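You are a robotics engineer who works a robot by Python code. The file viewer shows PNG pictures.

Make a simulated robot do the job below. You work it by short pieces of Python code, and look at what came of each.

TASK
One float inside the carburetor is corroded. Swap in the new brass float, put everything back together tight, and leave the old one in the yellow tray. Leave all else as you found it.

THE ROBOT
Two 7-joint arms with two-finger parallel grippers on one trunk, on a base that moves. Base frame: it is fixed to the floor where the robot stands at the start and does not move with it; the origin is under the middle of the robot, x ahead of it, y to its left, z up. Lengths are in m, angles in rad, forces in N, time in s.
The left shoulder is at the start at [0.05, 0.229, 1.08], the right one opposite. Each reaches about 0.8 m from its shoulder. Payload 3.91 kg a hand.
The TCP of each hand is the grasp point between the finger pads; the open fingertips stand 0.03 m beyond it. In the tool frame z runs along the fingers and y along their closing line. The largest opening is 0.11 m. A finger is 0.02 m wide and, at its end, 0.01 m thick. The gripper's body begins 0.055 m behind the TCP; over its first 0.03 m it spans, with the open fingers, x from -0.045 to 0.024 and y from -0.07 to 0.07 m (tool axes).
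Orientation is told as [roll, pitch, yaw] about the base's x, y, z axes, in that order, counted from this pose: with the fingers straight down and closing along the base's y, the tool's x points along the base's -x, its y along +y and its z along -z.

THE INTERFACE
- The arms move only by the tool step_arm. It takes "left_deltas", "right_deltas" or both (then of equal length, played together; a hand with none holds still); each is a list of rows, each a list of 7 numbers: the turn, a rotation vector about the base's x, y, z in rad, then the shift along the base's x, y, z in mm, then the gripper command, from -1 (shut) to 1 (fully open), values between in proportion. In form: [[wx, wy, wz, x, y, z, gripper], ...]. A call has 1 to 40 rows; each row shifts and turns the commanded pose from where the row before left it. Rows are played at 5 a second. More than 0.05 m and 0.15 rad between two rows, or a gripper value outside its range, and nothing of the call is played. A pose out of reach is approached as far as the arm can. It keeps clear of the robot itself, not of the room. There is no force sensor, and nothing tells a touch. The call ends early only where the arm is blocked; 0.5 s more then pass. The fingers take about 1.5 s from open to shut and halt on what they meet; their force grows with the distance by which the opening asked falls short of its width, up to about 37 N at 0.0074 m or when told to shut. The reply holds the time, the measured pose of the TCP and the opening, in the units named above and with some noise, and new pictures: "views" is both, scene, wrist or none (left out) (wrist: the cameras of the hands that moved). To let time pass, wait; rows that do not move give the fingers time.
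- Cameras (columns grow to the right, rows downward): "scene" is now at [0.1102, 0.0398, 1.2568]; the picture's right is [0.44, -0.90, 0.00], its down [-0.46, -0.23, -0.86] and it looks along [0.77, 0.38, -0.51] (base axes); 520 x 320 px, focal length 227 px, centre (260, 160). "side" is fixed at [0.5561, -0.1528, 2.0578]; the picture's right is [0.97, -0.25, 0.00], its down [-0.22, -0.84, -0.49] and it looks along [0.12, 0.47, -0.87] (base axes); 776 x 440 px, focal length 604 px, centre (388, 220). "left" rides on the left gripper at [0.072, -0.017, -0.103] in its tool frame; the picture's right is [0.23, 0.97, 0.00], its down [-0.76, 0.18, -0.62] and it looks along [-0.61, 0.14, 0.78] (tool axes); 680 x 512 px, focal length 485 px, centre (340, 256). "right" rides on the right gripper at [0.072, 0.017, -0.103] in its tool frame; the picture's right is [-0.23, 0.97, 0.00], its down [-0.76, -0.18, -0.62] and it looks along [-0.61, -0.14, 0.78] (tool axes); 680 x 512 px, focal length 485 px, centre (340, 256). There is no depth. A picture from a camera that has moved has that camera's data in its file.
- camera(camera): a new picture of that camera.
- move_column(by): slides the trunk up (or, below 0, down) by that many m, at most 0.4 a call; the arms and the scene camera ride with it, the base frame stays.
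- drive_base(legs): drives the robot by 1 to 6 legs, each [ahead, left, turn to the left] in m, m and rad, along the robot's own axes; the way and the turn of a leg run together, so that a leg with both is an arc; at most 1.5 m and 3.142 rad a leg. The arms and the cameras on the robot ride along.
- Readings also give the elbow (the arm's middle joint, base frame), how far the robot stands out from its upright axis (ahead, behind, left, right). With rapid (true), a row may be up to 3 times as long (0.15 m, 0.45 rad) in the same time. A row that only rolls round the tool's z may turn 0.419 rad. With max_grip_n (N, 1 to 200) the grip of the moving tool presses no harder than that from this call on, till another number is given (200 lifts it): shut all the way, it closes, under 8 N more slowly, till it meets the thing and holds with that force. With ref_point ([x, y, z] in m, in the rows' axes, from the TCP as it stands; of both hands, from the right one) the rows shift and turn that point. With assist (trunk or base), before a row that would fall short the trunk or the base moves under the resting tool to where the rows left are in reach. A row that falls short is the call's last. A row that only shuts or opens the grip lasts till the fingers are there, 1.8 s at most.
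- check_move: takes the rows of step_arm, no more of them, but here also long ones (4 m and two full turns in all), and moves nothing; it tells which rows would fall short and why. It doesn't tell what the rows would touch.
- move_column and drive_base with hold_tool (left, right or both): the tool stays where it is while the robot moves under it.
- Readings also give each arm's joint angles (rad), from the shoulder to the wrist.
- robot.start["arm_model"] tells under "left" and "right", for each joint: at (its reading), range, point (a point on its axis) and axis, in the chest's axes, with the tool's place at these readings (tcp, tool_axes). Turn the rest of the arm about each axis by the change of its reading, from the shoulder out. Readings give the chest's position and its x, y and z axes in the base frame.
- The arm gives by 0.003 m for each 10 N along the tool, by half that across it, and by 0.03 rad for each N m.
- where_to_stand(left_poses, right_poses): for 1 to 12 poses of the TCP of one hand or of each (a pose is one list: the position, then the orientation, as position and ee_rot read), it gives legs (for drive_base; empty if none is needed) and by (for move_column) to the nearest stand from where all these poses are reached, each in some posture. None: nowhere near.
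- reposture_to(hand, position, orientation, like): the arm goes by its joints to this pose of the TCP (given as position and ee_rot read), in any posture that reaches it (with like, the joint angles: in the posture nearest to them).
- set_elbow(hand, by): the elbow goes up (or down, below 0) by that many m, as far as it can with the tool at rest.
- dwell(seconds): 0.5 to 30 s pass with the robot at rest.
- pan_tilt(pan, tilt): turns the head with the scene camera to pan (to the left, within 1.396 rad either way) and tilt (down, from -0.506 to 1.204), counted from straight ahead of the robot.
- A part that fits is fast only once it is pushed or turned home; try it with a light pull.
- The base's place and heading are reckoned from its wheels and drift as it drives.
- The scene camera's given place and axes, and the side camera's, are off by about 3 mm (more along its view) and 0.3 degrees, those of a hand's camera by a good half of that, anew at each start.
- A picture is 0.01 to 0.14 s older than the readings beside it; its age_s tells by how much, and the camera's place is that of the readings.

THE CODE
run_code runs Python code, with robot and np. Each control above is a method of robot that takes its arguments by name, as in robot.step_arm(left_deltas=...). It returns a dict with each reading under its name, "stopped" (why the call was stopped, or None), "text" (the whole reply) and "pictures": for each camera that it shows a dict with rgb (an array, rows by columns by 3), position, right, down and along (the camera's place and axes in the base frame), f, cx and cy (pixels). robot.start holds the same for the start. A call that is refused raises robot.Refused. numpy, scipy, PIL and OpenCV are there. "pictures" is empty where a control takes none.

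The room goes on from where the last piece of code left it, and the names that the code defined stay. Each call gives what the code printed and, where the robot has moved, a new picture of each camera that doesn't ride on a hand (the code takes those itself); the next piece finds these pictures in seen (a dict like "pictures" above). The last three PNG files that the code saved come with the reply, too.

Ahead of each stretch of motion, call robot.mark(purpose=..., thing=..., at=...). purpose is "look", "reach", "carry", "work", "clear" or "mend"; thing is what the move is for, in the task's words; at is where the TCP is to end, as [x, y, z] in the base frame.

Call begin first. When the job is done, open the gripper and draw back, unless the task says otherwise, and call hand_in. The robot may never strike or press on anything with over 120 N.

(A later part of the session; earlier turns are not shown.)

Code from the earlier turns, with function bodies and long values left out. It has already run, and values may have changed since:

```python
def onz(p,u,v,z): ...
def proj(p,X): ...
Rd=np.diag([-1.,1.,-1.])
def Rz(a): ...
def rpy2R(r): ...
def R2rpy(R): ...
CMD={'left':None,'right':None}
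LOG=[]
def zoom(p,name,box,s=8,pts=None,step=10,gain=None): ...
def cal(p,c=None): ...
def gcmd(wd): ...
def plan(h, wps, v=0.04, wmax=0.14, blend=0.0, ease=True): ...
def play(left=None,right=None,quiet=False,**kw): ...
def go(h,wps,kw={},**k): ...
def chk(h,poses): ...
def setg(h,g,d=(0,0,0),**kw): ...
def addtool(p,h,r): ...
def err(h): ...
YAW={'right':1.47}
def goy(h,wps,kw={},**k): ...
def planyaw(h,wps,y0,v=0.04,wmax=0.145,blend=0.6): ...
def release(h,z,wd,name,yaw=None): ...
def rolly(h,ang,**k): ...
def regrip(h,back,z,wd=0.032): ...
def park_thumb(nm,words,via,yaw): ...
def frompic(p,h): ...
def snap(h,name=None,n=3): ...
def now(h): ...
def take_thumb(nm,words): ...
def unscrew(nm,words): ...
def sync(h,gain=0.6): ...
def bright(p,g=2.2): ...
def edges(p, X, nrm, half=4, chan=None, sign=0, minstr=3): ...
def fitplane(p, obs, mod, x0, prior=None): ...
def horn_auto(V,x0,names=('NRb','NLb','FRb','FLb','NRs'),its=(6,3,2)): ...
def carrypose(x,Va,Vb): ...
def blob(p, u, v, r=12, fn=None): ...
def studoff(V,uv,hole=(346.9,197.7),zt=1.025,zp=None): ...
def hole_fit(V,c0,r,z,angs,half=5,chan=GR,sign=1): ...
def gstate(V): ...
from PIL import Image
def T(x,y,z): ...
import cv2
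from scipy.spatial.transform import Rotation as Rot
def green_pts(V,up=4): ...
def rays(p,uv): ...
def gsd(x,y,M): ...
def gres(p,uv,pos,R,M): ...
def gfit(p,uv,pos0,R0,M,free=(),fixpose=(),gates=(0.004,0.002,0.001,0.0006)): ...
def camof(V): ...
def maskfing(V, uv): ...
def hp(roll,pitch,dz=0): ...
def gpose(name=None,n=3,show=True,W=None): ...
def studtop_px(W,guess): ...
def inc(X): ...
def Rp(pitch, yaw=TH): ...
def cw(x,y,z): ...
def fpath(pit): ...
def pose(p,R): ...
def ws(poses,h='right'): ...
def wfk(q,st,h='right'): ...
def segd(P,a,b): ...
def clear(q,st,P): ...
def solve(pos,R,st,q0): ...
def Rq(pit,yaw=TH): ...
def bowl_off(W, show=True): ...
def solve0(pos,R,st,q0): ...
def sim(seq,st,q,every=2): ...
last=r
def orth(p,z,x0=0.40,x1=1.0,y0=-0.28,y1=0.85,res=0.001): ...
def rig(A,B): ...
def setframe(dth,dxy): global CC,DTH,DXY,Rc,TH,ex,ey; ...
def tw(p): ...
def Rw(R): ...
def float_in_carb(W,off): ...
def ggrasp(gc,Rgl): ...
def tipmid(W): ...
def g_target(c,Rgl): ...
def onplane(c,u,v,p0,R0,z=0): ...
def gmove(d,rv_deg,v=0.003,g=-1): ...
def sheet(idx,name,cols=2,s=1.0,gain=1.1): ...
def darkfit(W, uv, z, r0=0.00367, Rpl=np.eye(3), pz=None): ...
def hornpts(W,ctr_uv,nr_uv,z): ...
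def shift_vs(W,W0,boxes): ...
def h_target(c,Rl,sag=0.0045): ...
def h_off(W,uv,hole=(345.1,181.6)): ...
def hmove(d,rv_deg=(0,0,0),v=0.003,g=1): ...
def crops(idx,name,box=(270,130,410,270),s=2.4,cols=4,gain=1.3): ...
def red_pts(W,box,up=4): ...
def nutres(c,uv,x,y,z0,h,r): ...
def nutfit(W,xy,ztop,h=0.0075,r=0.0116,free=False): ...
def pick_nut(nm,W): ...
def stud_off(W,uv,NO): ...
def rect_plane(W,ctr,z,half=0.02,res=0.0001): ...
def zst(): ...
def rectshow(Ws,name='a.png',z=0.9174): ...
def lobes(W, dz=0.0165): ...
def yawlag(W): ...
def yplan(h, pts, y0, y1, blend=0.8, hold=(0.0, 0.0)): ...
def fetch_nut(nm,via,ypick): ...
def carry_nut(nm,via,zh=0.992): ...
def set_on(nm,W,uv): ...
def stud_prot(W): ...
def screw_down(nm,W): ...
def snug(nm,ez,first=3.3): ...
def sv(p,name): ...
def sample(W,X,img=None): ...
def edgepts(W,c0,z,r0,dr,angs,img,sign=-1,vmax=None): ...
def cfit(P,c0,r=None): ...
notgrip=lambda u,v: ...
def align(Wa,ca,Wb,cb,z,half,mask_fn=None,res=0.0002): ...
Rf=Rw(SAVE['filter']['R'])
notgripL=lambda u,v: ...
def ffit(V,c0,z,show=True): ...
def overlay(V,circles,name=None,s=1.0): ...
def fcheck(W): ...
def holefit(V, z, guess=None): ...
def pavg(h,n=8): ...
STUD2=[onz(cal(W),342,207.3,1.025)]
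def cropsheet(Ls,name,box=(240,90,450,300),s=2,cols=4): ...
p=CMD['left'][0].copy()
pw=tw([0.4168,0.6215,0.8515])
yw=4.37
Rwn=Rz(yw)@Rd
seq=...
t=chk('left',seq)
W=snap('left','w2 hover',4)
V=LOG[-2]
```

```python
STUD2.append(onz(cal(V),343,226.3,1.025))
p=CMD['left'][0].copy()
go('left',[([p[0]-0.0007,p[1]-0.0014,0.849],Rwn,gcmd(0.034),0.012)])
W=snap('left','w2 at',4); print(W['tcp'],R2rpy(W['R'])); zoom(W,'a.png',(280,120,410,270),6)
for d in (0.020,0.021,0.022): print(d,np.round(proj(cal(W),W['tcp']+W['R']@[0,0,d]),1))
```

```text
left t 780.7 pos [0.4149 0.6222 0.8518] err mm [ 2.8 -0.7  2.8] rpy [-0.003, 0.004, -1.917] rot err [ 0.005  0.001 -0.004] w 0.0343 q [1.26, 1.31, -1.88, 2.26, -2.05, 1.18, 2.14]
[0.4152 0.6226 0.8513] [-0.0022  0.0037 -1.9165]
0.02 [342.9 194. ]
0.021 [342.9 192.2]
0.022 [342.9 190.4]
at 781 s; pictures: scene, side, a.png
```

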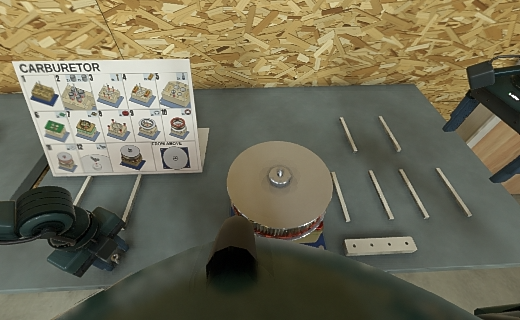

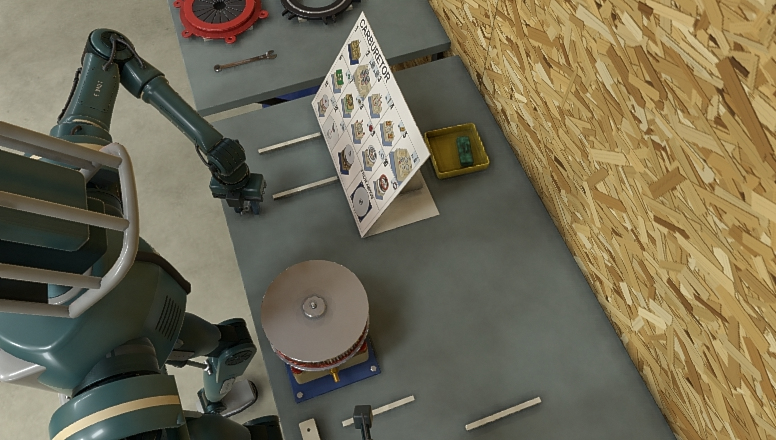

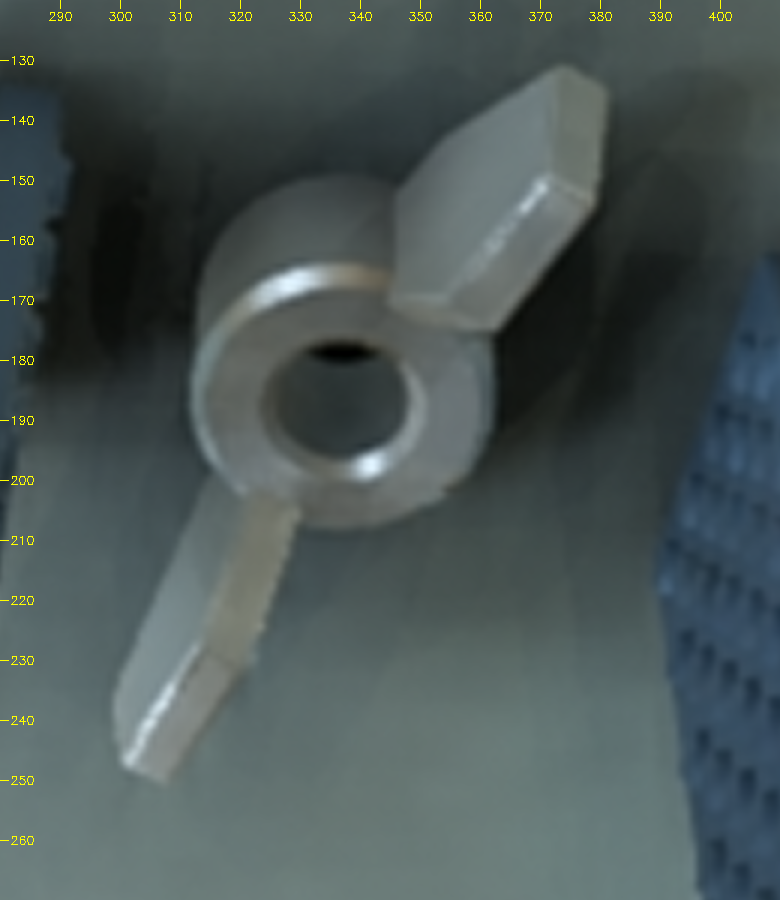

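```python
p=CMD['left'][0]+np.array([-0.0011,0.0006,0])
play(left=[[p,Rwn,gcmd(0.028)],[p,Rwn,-1]])
N0=snap('left','w2 grip',4); print(N0['tcp'],R2rpy(N0['R']),N0['w']); zoom(N0,'a.png',(280,120,410,270),6); zoom(LOG[12],'b.png',(280,100,410,250),6)
```

```text
left t 781.3 pos [0.4132 0.6222 0.8517] err mm [ 2.2 -1.3  2.7] rpy [-0.003, 0.004, -1.908] rot err [0.005 0.001 0.005] w 0.0139 q [1.25, 1.32, -1.87, 2.26, -2.05, 1.17, 2.15]
[0.4144 0.623  0.8521] [-0.0015  0.0032 -1.9088] 0.0139
at 781 s; pictures: scene, side, a.png, b.png
```

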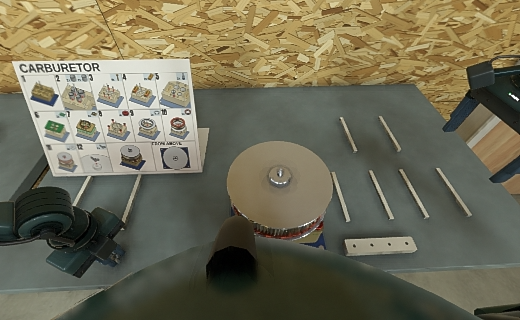

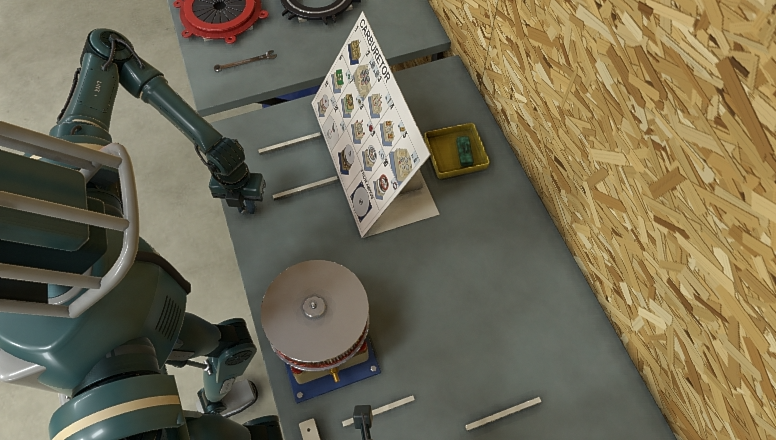

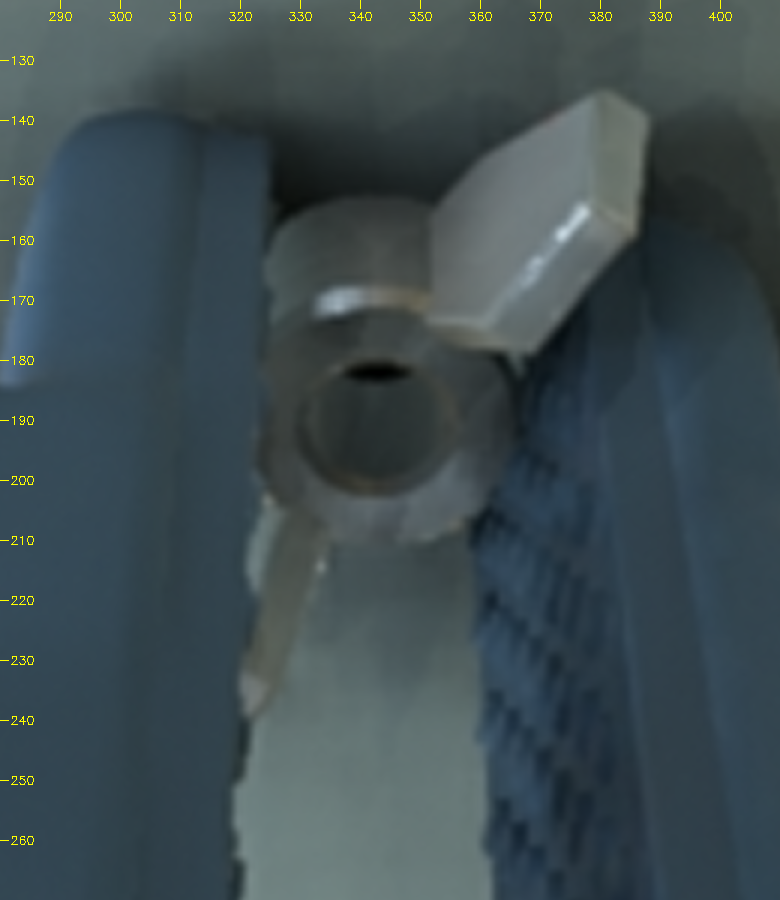

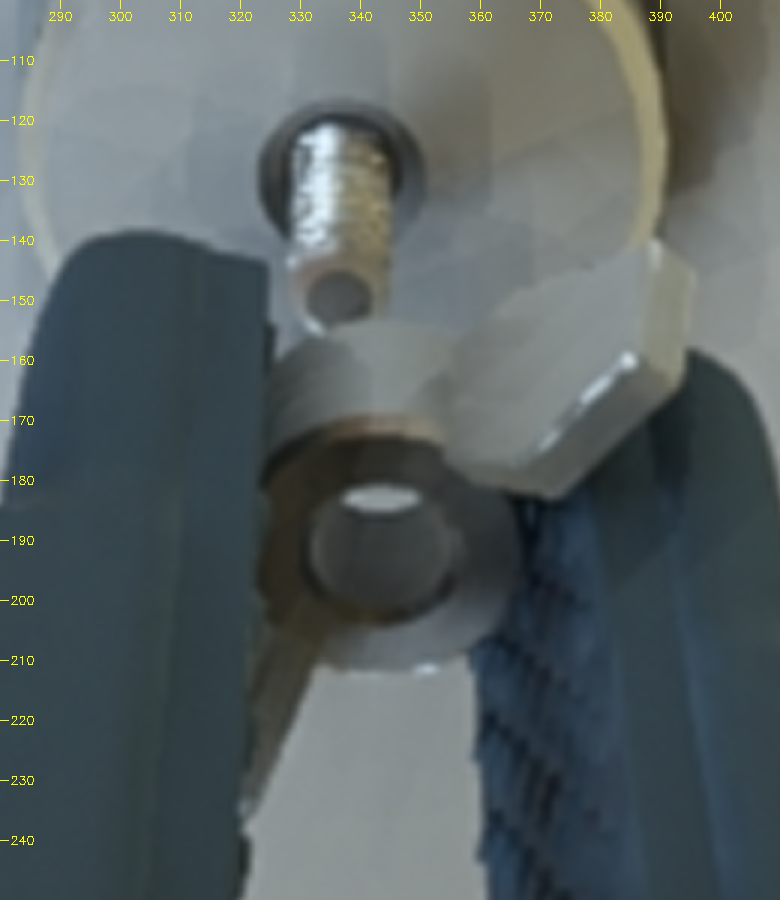

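```python
ST=np.mean(STUD2,0); print(STUD2,ST)
y1=4.49; R1=Rz(y1)@Rd
p=CMD['left'][0].copy()
cx,cy=ST[0]-0.0027,ST[1]+0.0012
seq=plan('left',[(p+[0,0,0.04],Rwn,-1,0.025),([0.45,0.52,1.03],Rz(4.42)@Rd,-1,0.045),([cx-0.008,cy+0.03,1.085],R1,-1,0.04),([cx,cy,1.072],R1,-1,0.015)],blend=0.8)
t=chk('left',seq); print(len(seq),t); assert t.startswith('every')
robot.mark(purpose='carry',thing='wing nut',at=[float(ST[0]),float(ST[1]),1.046])
play(left=seq); YAW['left']=y1
W=snap('left','w2 over',4); print(W['tcp'],R2rpy(W['R']),W['w']); zoom(W,'a.png',(280,100,410,250),6)
```

```text
[array([0.5255, 0.2712, 1.025 ]), array([0.5253, 0.2713, 1.025 ]), array([0.5247, 0.2702, 1.025 ])] [0.5252 0.2709 1.025 ]
16 every row is in reach
left t 785.0 pos [0.5246 0.2709 1.0741] err mm [ 2.1 -1.2  2.1] rpy [-0.004, 0.003, -1.793] rot err [0.004 0.003 0.   ] w 0.0137 q [1.73, 0.07, -1.52, 1.73, -1.4, 1.6, 2.87]
[0.5252 0.2707 1.075 ] [-0.0028  0.0022 -1.7937] 0.0137
at 785 s; pictures: scene, side, a.png
```

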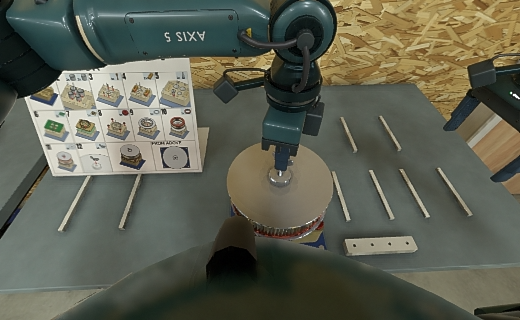

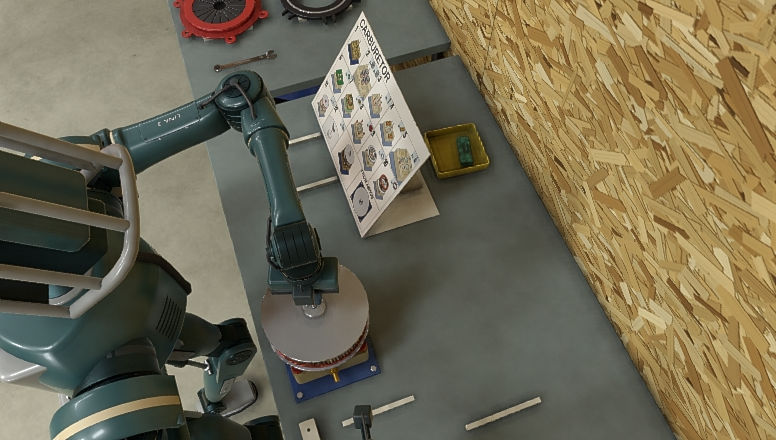

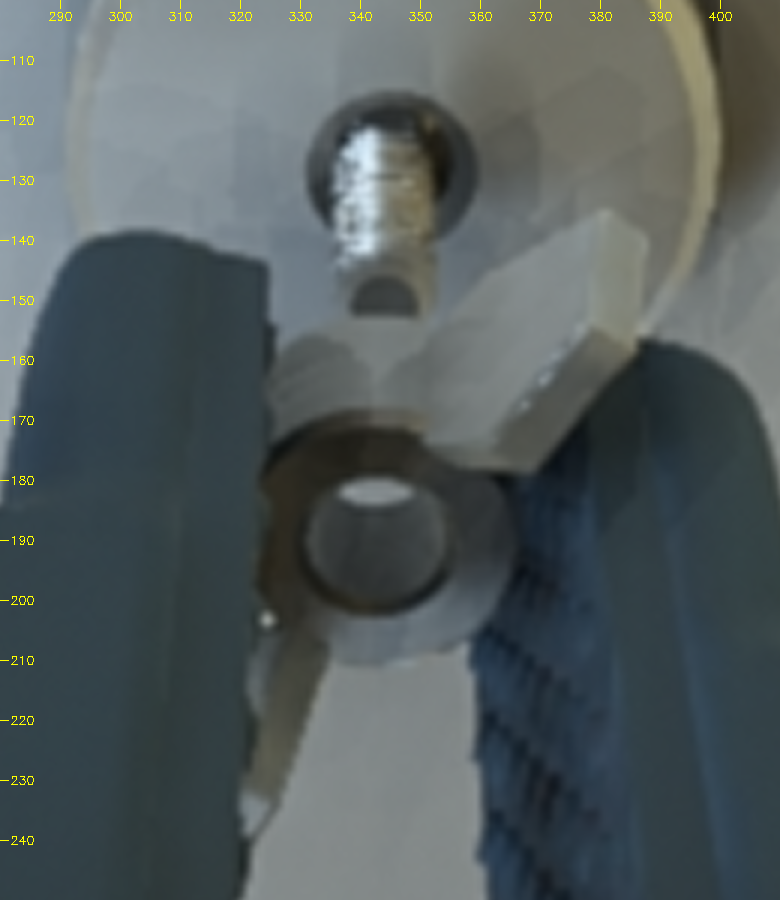

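```python
zt=(W['tcp'][2]+last['left_position'][2])/2; dz=W['tcp'][2]-zt
s=onz(cal(W),344,150.7,1.025+dz); n=onz(cal(W),342.7,191.2,W['tcp'][2]-0.0215)
nb=n+W['R']@[0,0,0.011]
print(s,n,nb,'stud-nut',s[:2]-nb[:2],'nut tool',W['R'].T@(n-W['tcp']))
```

```text
[0.5255 0.2699 1.0254] [0.5251 0.2708 1.0535] [0.525  0.2708 1.0425] stud-nut [ 0.0005 -0.0009] nut tool [ 0.     -0.0001  0.0215]
at 785 s; pictures: none, as the robot has not moved
```

```python
p=CMD['left'][0].copy()
go('left',[([p[0]+0.0002,p[1]-0.0009,1.059],R1,-1,0.007),([p[0]+0.0002,p[1]-0.0009,1.049],R1,-1,0.003)])
W=snap('left','w2 on',4); print(W['tcp'],R2rpy(W['R']),W['w']); zoom(W,'a.png',(280,100,410,250),6); zoom(LOG[11],'b.png',(280,100,410,250),6)
```

```text
left t 786.5 pos [0.5261 0.2708 1.0521] err mm [ 3.4 -0.4  3.1] rpy [-0.006, 0.005, -1.793] rot err [0.006 0.005 0.   ] w 0.0137 q [1.7, 0.07, -1.56, 1.74, -1.44, 1.57, 2.87]
[0.5266 0.2714 1.0521] [-0.0037  0.0034 -1.7939] 0.0137
at 786 s; pictures: scene, side, a.png, b.png
```

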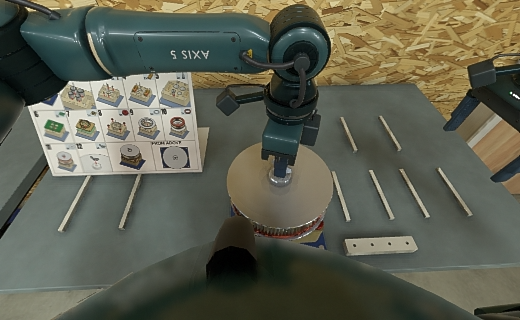

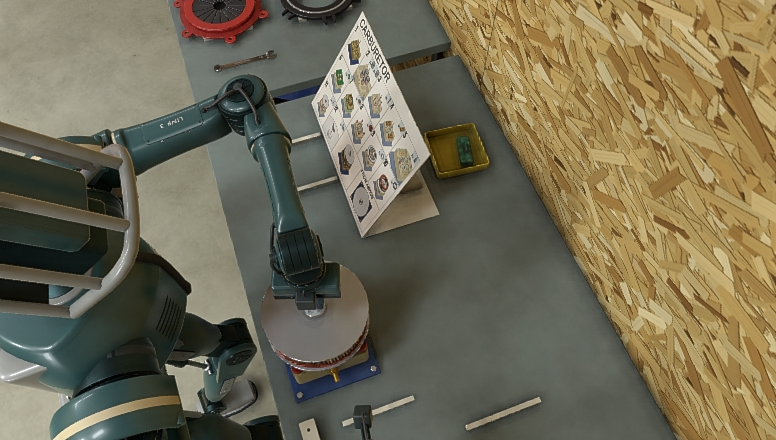

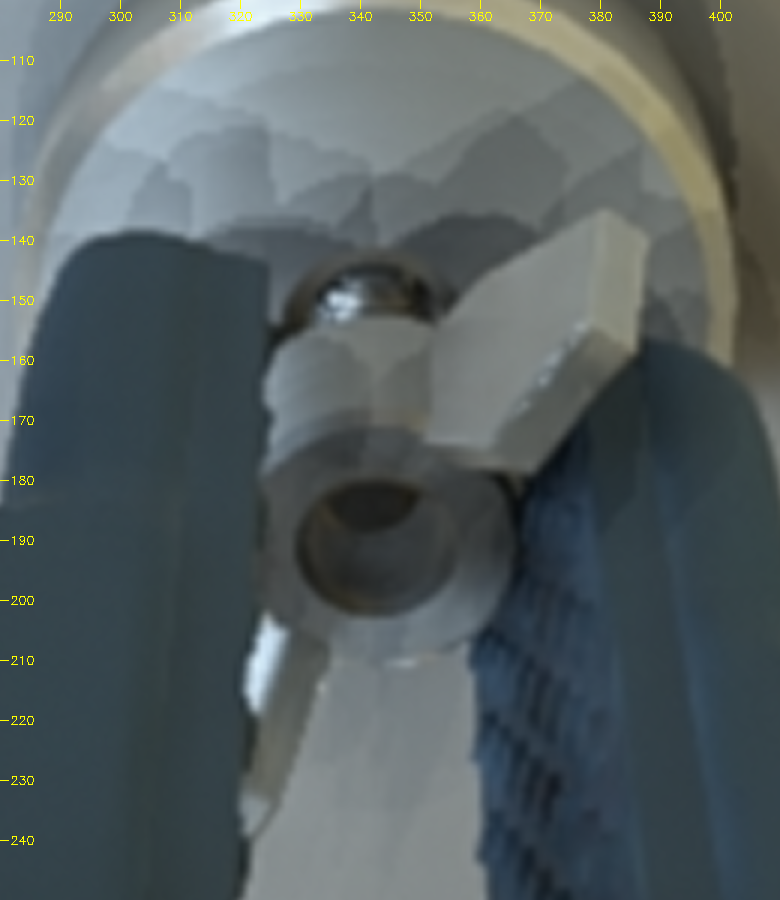

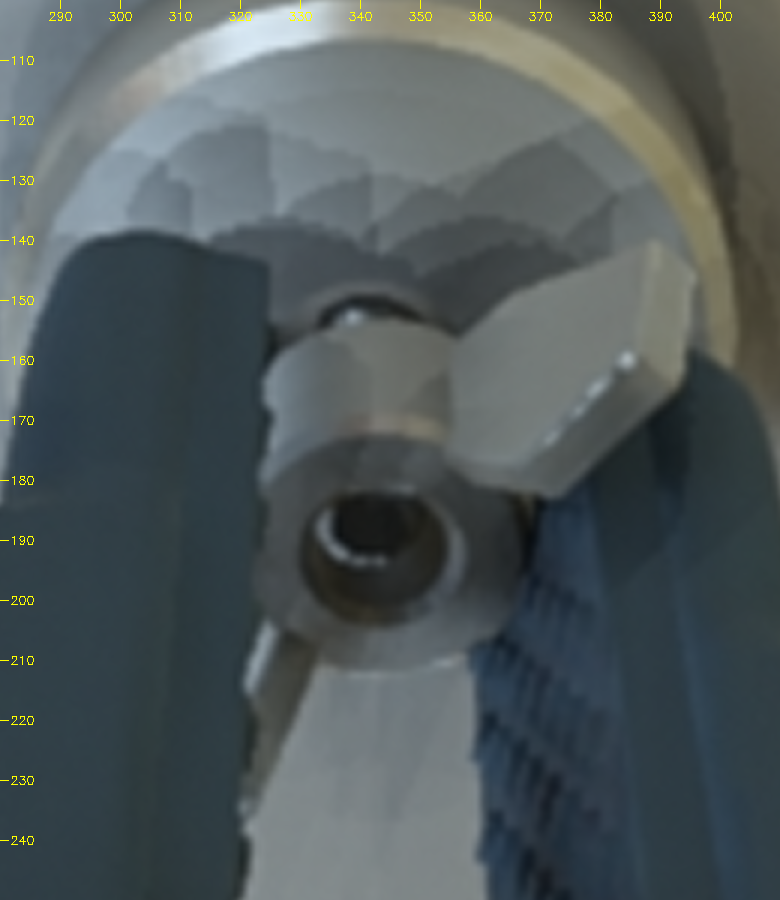

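```python
p=CMD['left'][0].copy()
go('left',[([p[0]-0.0007,p[1]-0.0002,1.0395],R1,-1,0.003)])
W=snap('left','w2 thread',4); print(W['tcp'],R2rpy(W['R']),W['w']); cropsheet([W,10,9,8],'a.png',box=(280,100,410,250),s=3,cols=4)
```

```text
left t 787.6 pos [0.5254 0.2702 1.0469] err mm [ 3.4 -0.8  7.4] rpy [-0.004, 0.005, -1.793] rot err [0.006 0.003 0.   ] w 0.0137 q [1.69, 0.07, -1.57, 1.74, -1.45, 1.56, 2.87]
[0.5256 0.2724 1.047 ] [-0.004   0.0031 -1.7943] 0.0137
at 788 s; pictures: scene, side, a.png
```

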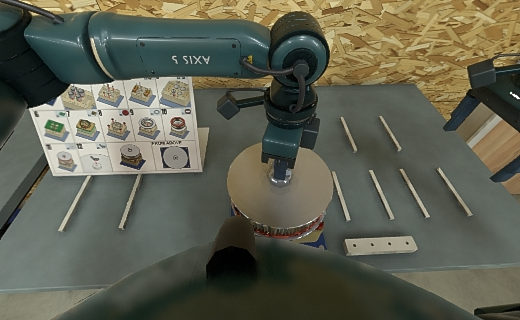

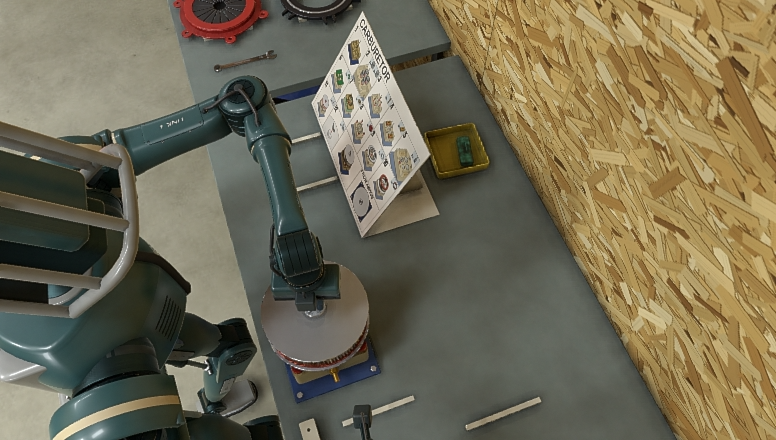

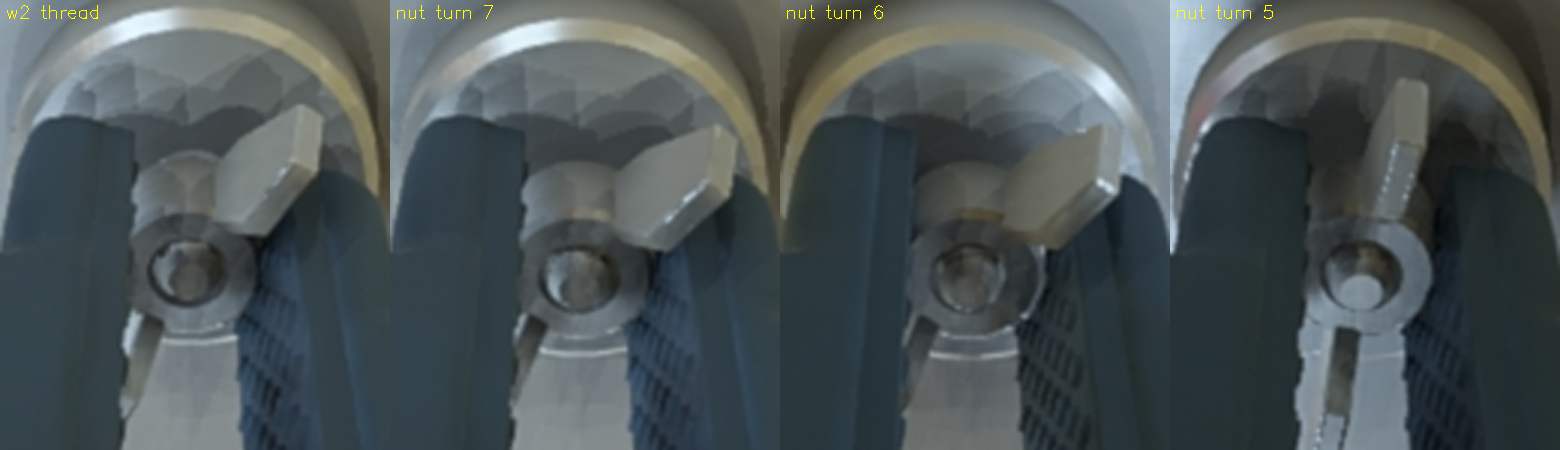

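```python
robot.mark(purpose='work',thing='wing nut',at=[float(ST[0]),float(ST[1]),1.041])
Wt=W
rolly('left',-5.76,dz=0.0005,rate=0.4)
W=snap('left','w2 s1',4); print(W['tcp'],R2rpy(W['R']),W['w'],YAW); cropsheet([Wt,W,9,8],'a.png',box=(280,100,410,250),s=3,cols=4)
```

```text
left t 791.4 pos [0.5248 0.2713 1.0451] err mm [2.8 0.3 5.1] rpy [0.002, -0.004, -1.268] rot err [-0.003 -0.003  0.002] w 0.0137 q [1.59, 0.07, -1.48, 1.75, -1.54, 1.66, -2.88]
[0.5252 0.2704 1.0451] [ 0.0016 -0.0053 -1.2687] 0.0137 {'right': -1.4, 'left': -1.2699999999999996}
at 791 s; pictures: scene, side, a.png
```

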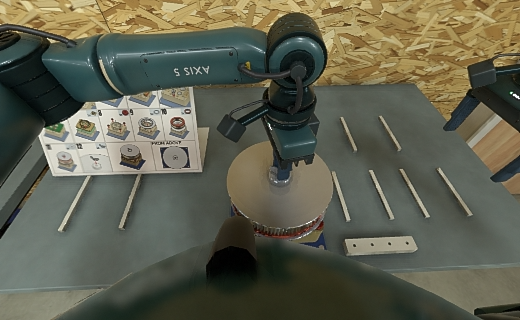

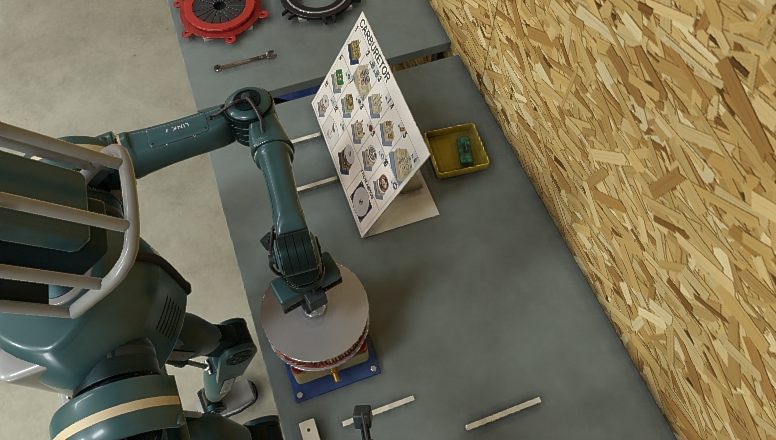

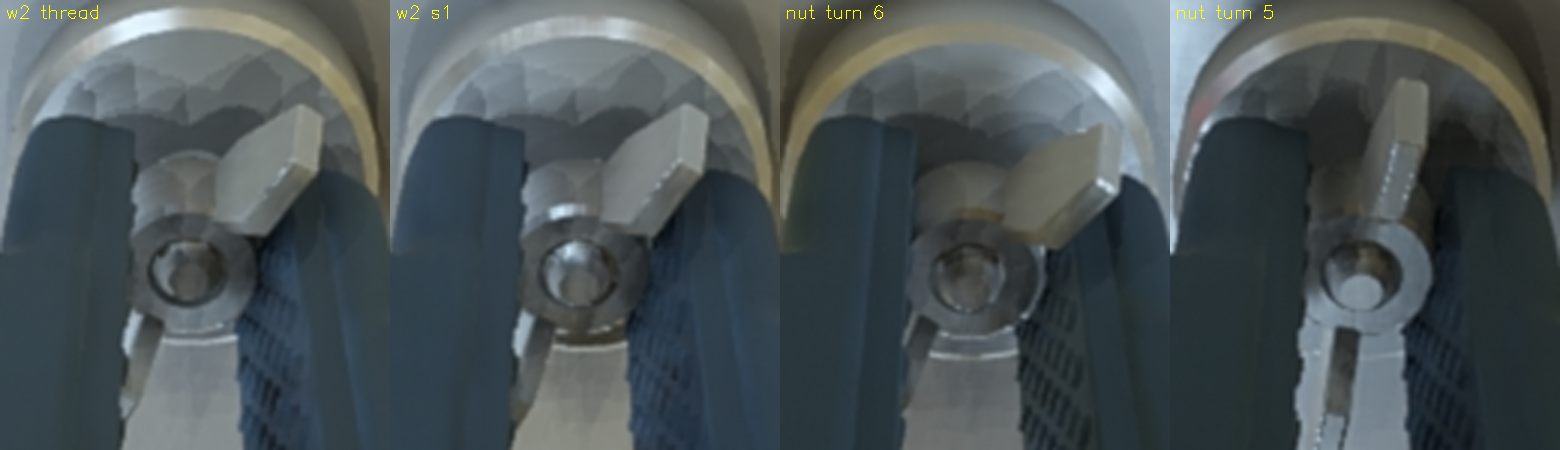

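```python
W1=W
def wingrel(V,z=None):
    # direction of the wings against the tool's x, from the brightest match of the upper wing tip
    pass
p=CMD['left'][0].copy()
play(left=setg('left',gcmd(0.05)),quiet=True)
rolly('left',5.76,dz=1.040-p[2],rate=0.415,kw={'quiet':True})
Wo=snap('left','w2 open2',3); print(Wo['tcp'])
play(left=setg('left',-1),quiet=True)
Wg=snap('left','w2 grip2',3); print(Wg['tcp'],Wg['w'])
rolly('left',-5.76,dz=-0.0009,rate=0.4)
W=snap('left','w2 s2',4); print(W['tcp'],R2rpy(W['R']),W['w'],YAW); cropsheet([W1,Wo,Wg,W],'a.png',box=(280,100,410,270),s=3,cols=4)
```

```text
[0.5245 0.2721 1.0427]
[0.5257 0.2703 1.042 ] 0.0137
left t 800.4 pos [0.5235 0.2711 1.0408] err mm [1.5 0.1 1.7] rpy [0.005, 0.001, -1.272] rot err [ 0.002 -0.004 -0.002] w 0.0136 q [1.58, 0.07, -1.49, 1.75, -1.55, 1.65, -2.88]
[0.5269 0.2704 1.0403] [ 0.0046  0.0018 -1.269 ] 0.0136 {'right': -1.4, 'left': -1.2699999999999996}
at 800 s; pictures: scene, side, a.png
```

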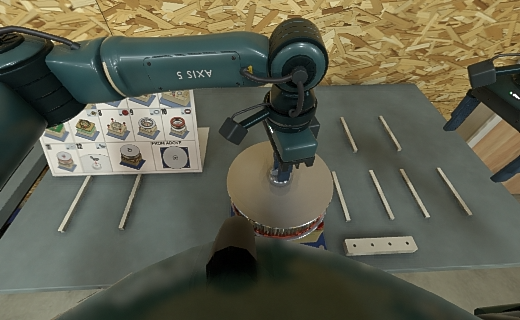

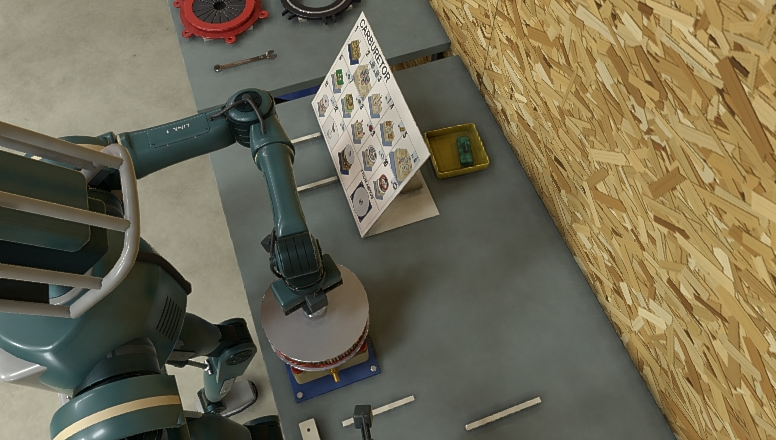

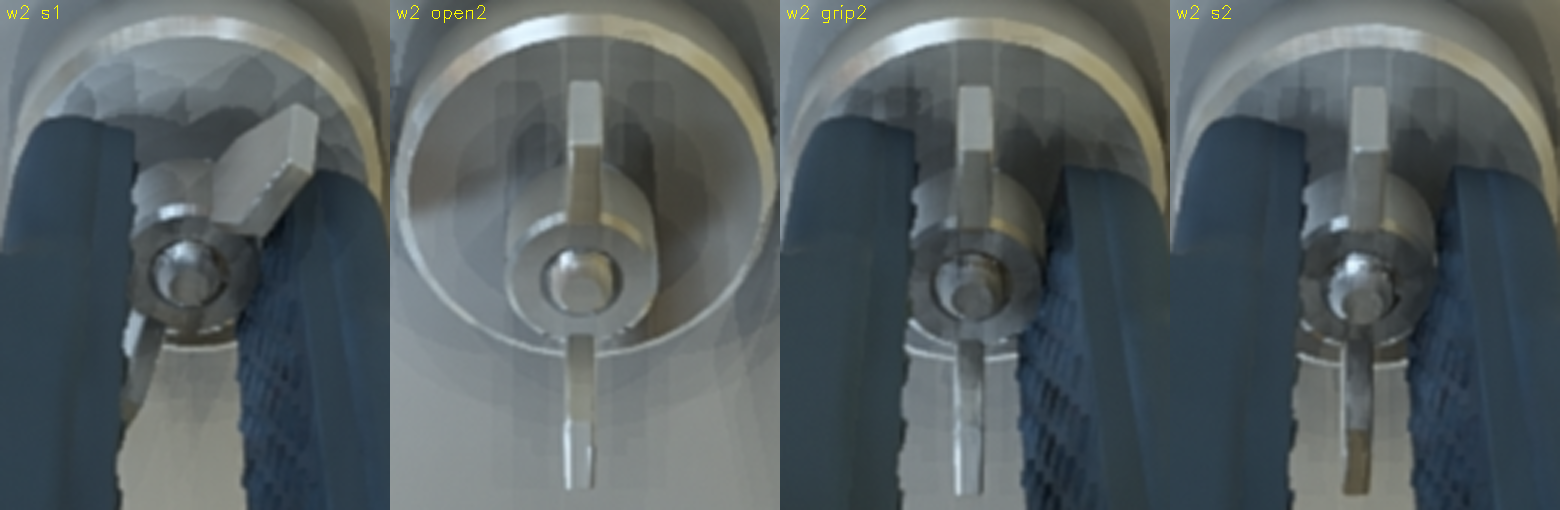

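```python
def wstroke(back,turn,z,name):
    p=CMD['left'][0].copy()
    play(left=setg('left',gcmd(0.05)),quiet=True)
    rolly('left',back,dz=z-p[2],rate=0.415,kw={'quiet':True})
    Wo=snap('left',name+' open',3)
    play(left=setg('left',-1),quiet=True)
    Wg=snap('left',name+' grip',3); print(Wo['tcp'],Wg['tcp'],Wg['w'])
    if turn:
        rolly('left',-turn,dz=-0.00016*turn,rate=0.4)
    W=snap('left',name,4); print(W['tcp'],R2rpy(W['R']),W['w'],YAW)
    return Wo,Wg,W
Wp=W
Wo,Wg,W=wstroke(5.76,5.76,1.0405,'w2 s3')
cropsheet([Wo,Wg,W,4,3,2,1,5],'a.png',box=(280,100,410,270),s=3,cols=4)
```

```text
[0.5251 0.2706 1.0424] [0.5253 0.2702 1.0428] 0.0138
left t 809.0 pos [0.5253 0.2697 1.0407] err mm [ 3.3 -1.3  1.1] rpy [0.002, -0.004, -1.267] rot err [-0.003 -0.003  0.003] w 0.0137 q [1.58, 0.07, -1.48, 1.75, -1.55, 1.65, -2.87]
[0.5261 0.2706 1.0417] [ 0.0018 -0.0033 -1.2662] 0.0137 {'right': -1.4, 'left': -1.2699999999999996}
at 809 s; pictures: scene, side, a.png
```

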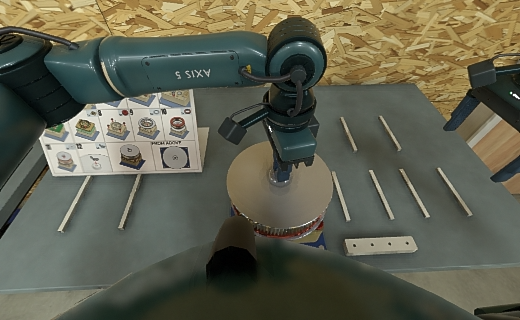

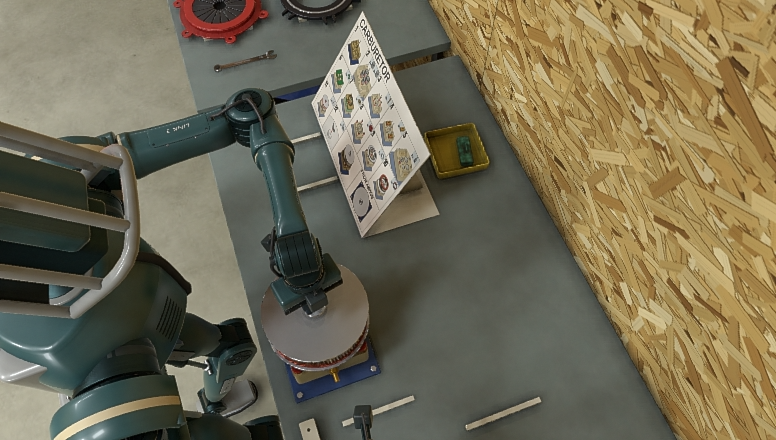

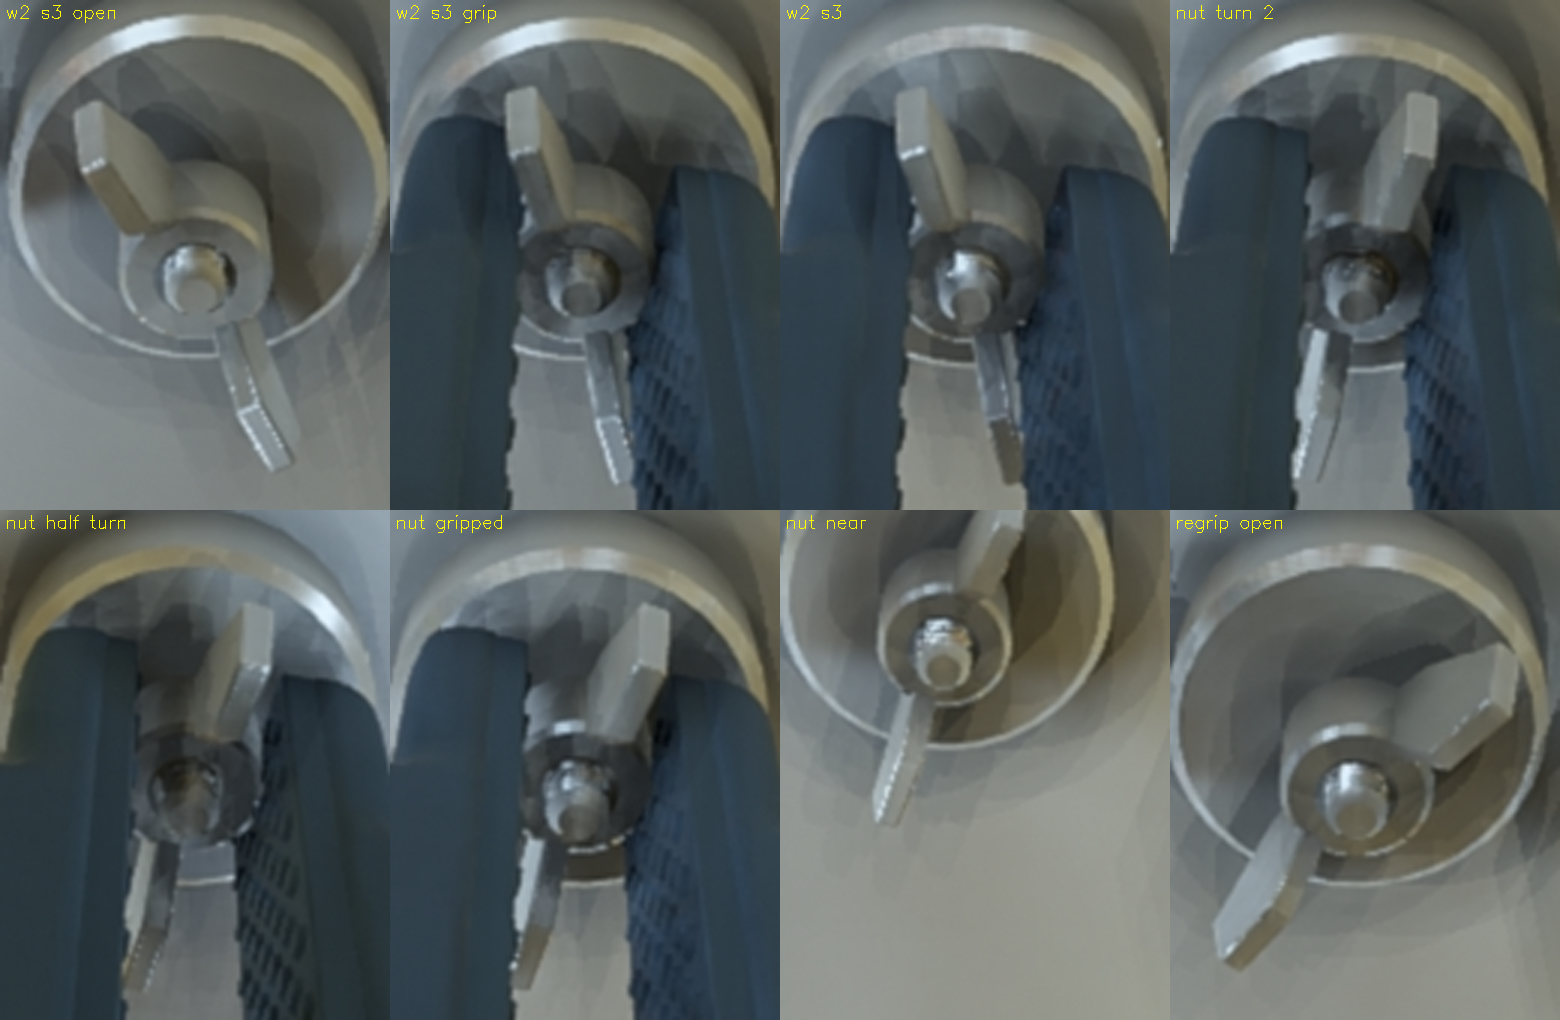

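```python
def lagL(W):
    R=CMD['left'][1]; a=Rot.from_matrix(W['R']@R.T).as_rotvec()[2]; b=Rot.from_matrix(rpy2R(last['left_ee_rot'])@R.T).as_rotvec()[2]
    return (a+b)/2
print('lag',lagL(W))
Wo,Wg,W=wstroke(3.94,3.94,1.040,'w2 s4'); print('lag',lagL(W))
cropsheet([Wo,Wg,W,2],'a.png',box=(280,100,410,270),s=3,cols=4)
```

```text
lag 0.003425657942689375
[0.5272 0.2704 1.0418] [0.5259 0.2704 1.041 ] 0.0138
left t 816.0 pos [0.5251 0.2721 1.04  ] err mm [3.1 1.1 0.6] rpy [-0.001, 0.006, -1.269] rot err [0.005 0.003 0.001] w 0.0134 q [1.58, 0.07, -1.49, 1.74, -1.54, 1.66, -2.88]
[0.5254 0.2721 1.0409] [-0.0018  0.0073 -1.2714] 0.0134 {'right': -1.4, 'left': -1.2699999999999996}
lag -0.00019112815048125738
at 816 s; pictures: scene, side, a.png
```

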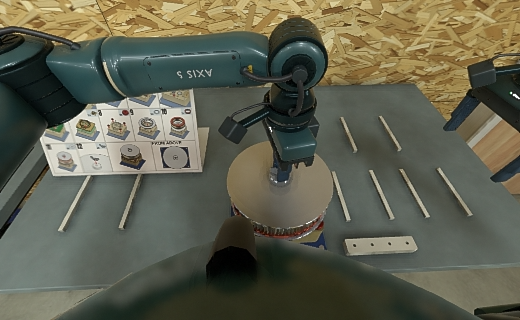

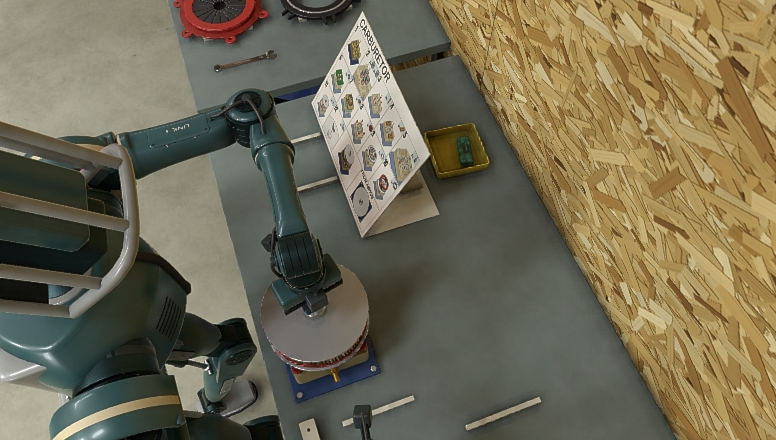

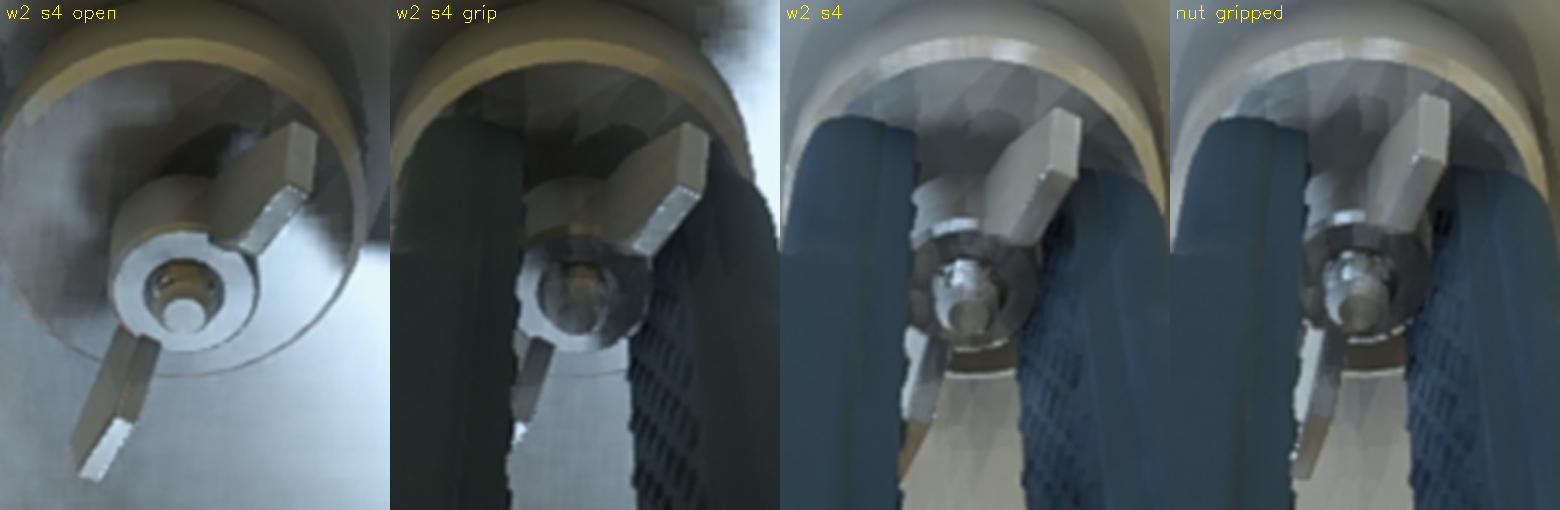

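```python
Wo,Wg,W=wstroke(5.76,0,1.040,'w2 s5'); print('lag',lagL(W))
S5=[Wo,Wg]
for i in range(7):
    rolly('left',-0.4 if i<2 else -0.8,dz=-0.0001,rate=0.4,kw={'quiet':True})
    W=snap('left','s5 %d'%i,2); S5.append(W); l=lagL(W)
    d=shift_vs(W,Wg,[(322,115,362,170)])
    print(i,round(YAW['left'],2),'lag',round(l,4),'w',W['w'],W['tcp'],d)
    if l>0.009 or W['w']>0.0145 or d[0] is None or abs(d[0][0])>3: break
cropsheet(S5,'a.png',box=(280,100,410,270),s=2.5,cols=5)
```

```text
[0.5242 0.2706 1.0394] [0.5253 0.2699 1.0402] 0.0138
[0.5253 0.2699 1.0402] [ 0.005  -0.0003 -1.7929] 0.0138 {'right': -1.4, 'left': 4.49}
lag -0.00026272986806868655
0 4.09 lag 0.0039 w 0.0138 [0.525  0.2709 1.041 ] [(-0.1, -0.5, 0.86)]
1 3.69 lag 0.0005 w 0.0138 [0.5244 0.2713 1.0393] [(0.0, -0.3, 0.71)]
2 2.89 lag -0.0012 w 0.0138 [0.5238 0.2721 1.0405] [(0.4, -0.4, 0.77)]
3 2.09 lag 0.0003 w 0.0138 [0.5253 0.2711 1.0402] [(0.6, -0.7, 0.6)]
4 1.29 lag 0.0071 w 0.0138 [0.5268 0.2721 1.0403] [(1.7, 0.4, 0.65)]
5 0.49 lag 0.0001 w 0.0138 [0.5254 0.2715 1.04  ] [(1.6, 1.0, 0.78)]
6 -0.31 lag 0.0084 w 0.0138 [0.5277 0.27   1.0409] [(-0.5, -0.7, 0.85)]
at 828 s; pictures: scene, side, a.png
```

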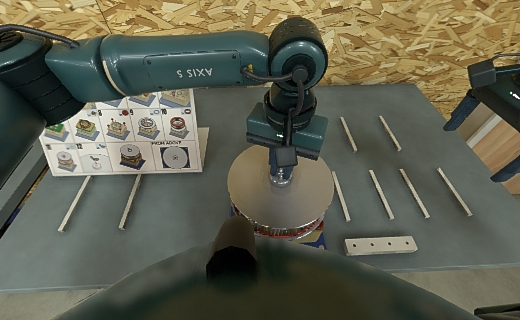

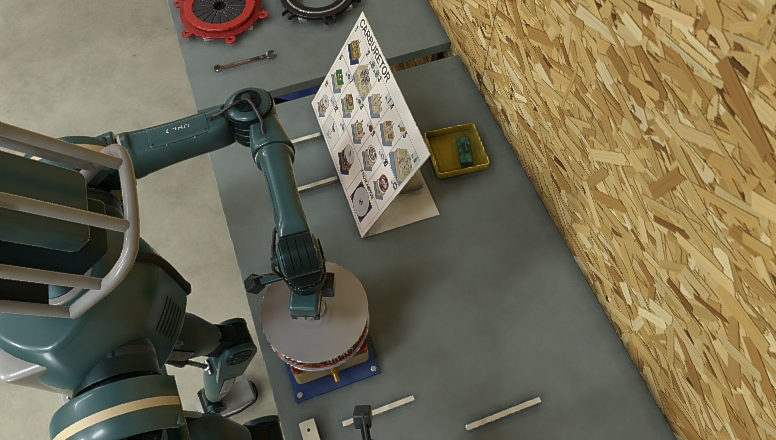

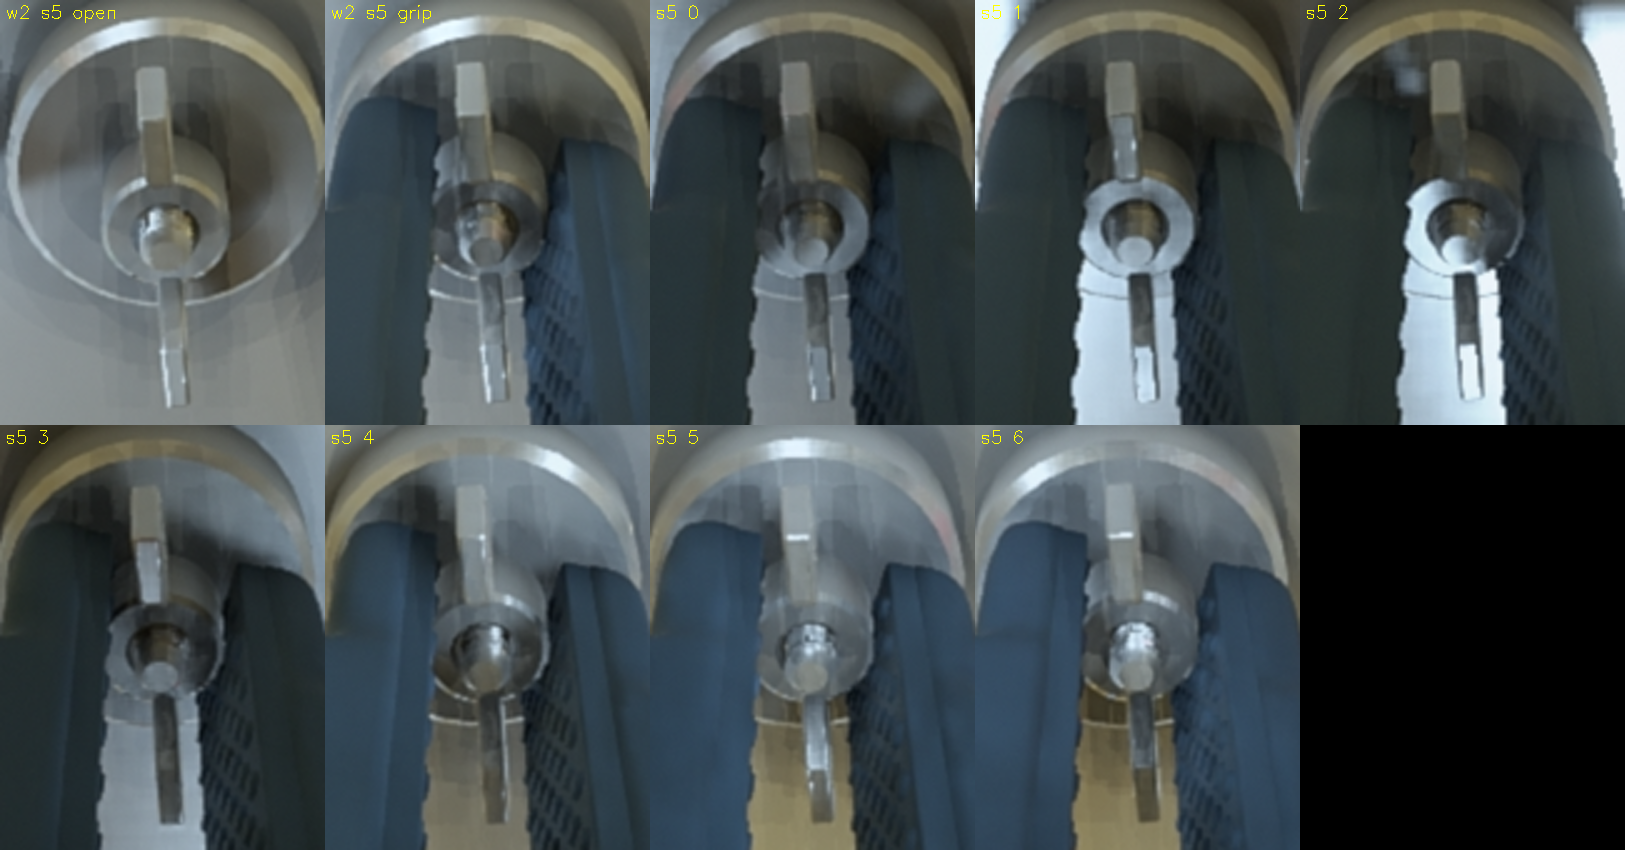

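```python
S6=[W]
for i in range(3):
    rolly('left',-0.32,rate=0.4,kw={'quiet':True})
    W=snap('left','s6 %d'%i,2); S6.append(W); l=lagL(W)
    d=shift_vs(W,Wg,[(322,115,362,170)])
    print(i,round(YAW['left'],2),'lag',round(l,4),'w',W['w'],W['tcp'],d)
    if l>0.022 or W['w']>0.0155: break
cropsheet(S6+[2],'a.png',box=(280,100,410,270),s=2.5,cols=5)
```

```text
0 -0.63 lag 0.0035 w 0.0138 [0.5265 0.2696 1.0413] [(-8.3, 0.3, 0.74)]
1 -0.95 lag 0.0049 w 0.0138 [0.5267 0.2716 1.0403] [(-9.4, 2.4, 0.79)]
2 -1.27 lag 0.0107 w 0.0138 [0.5257 0.2709 1.0411] [(-11.0, 3.0, 0.83)]
at 830 s; pictures: scene, side, a.png
```

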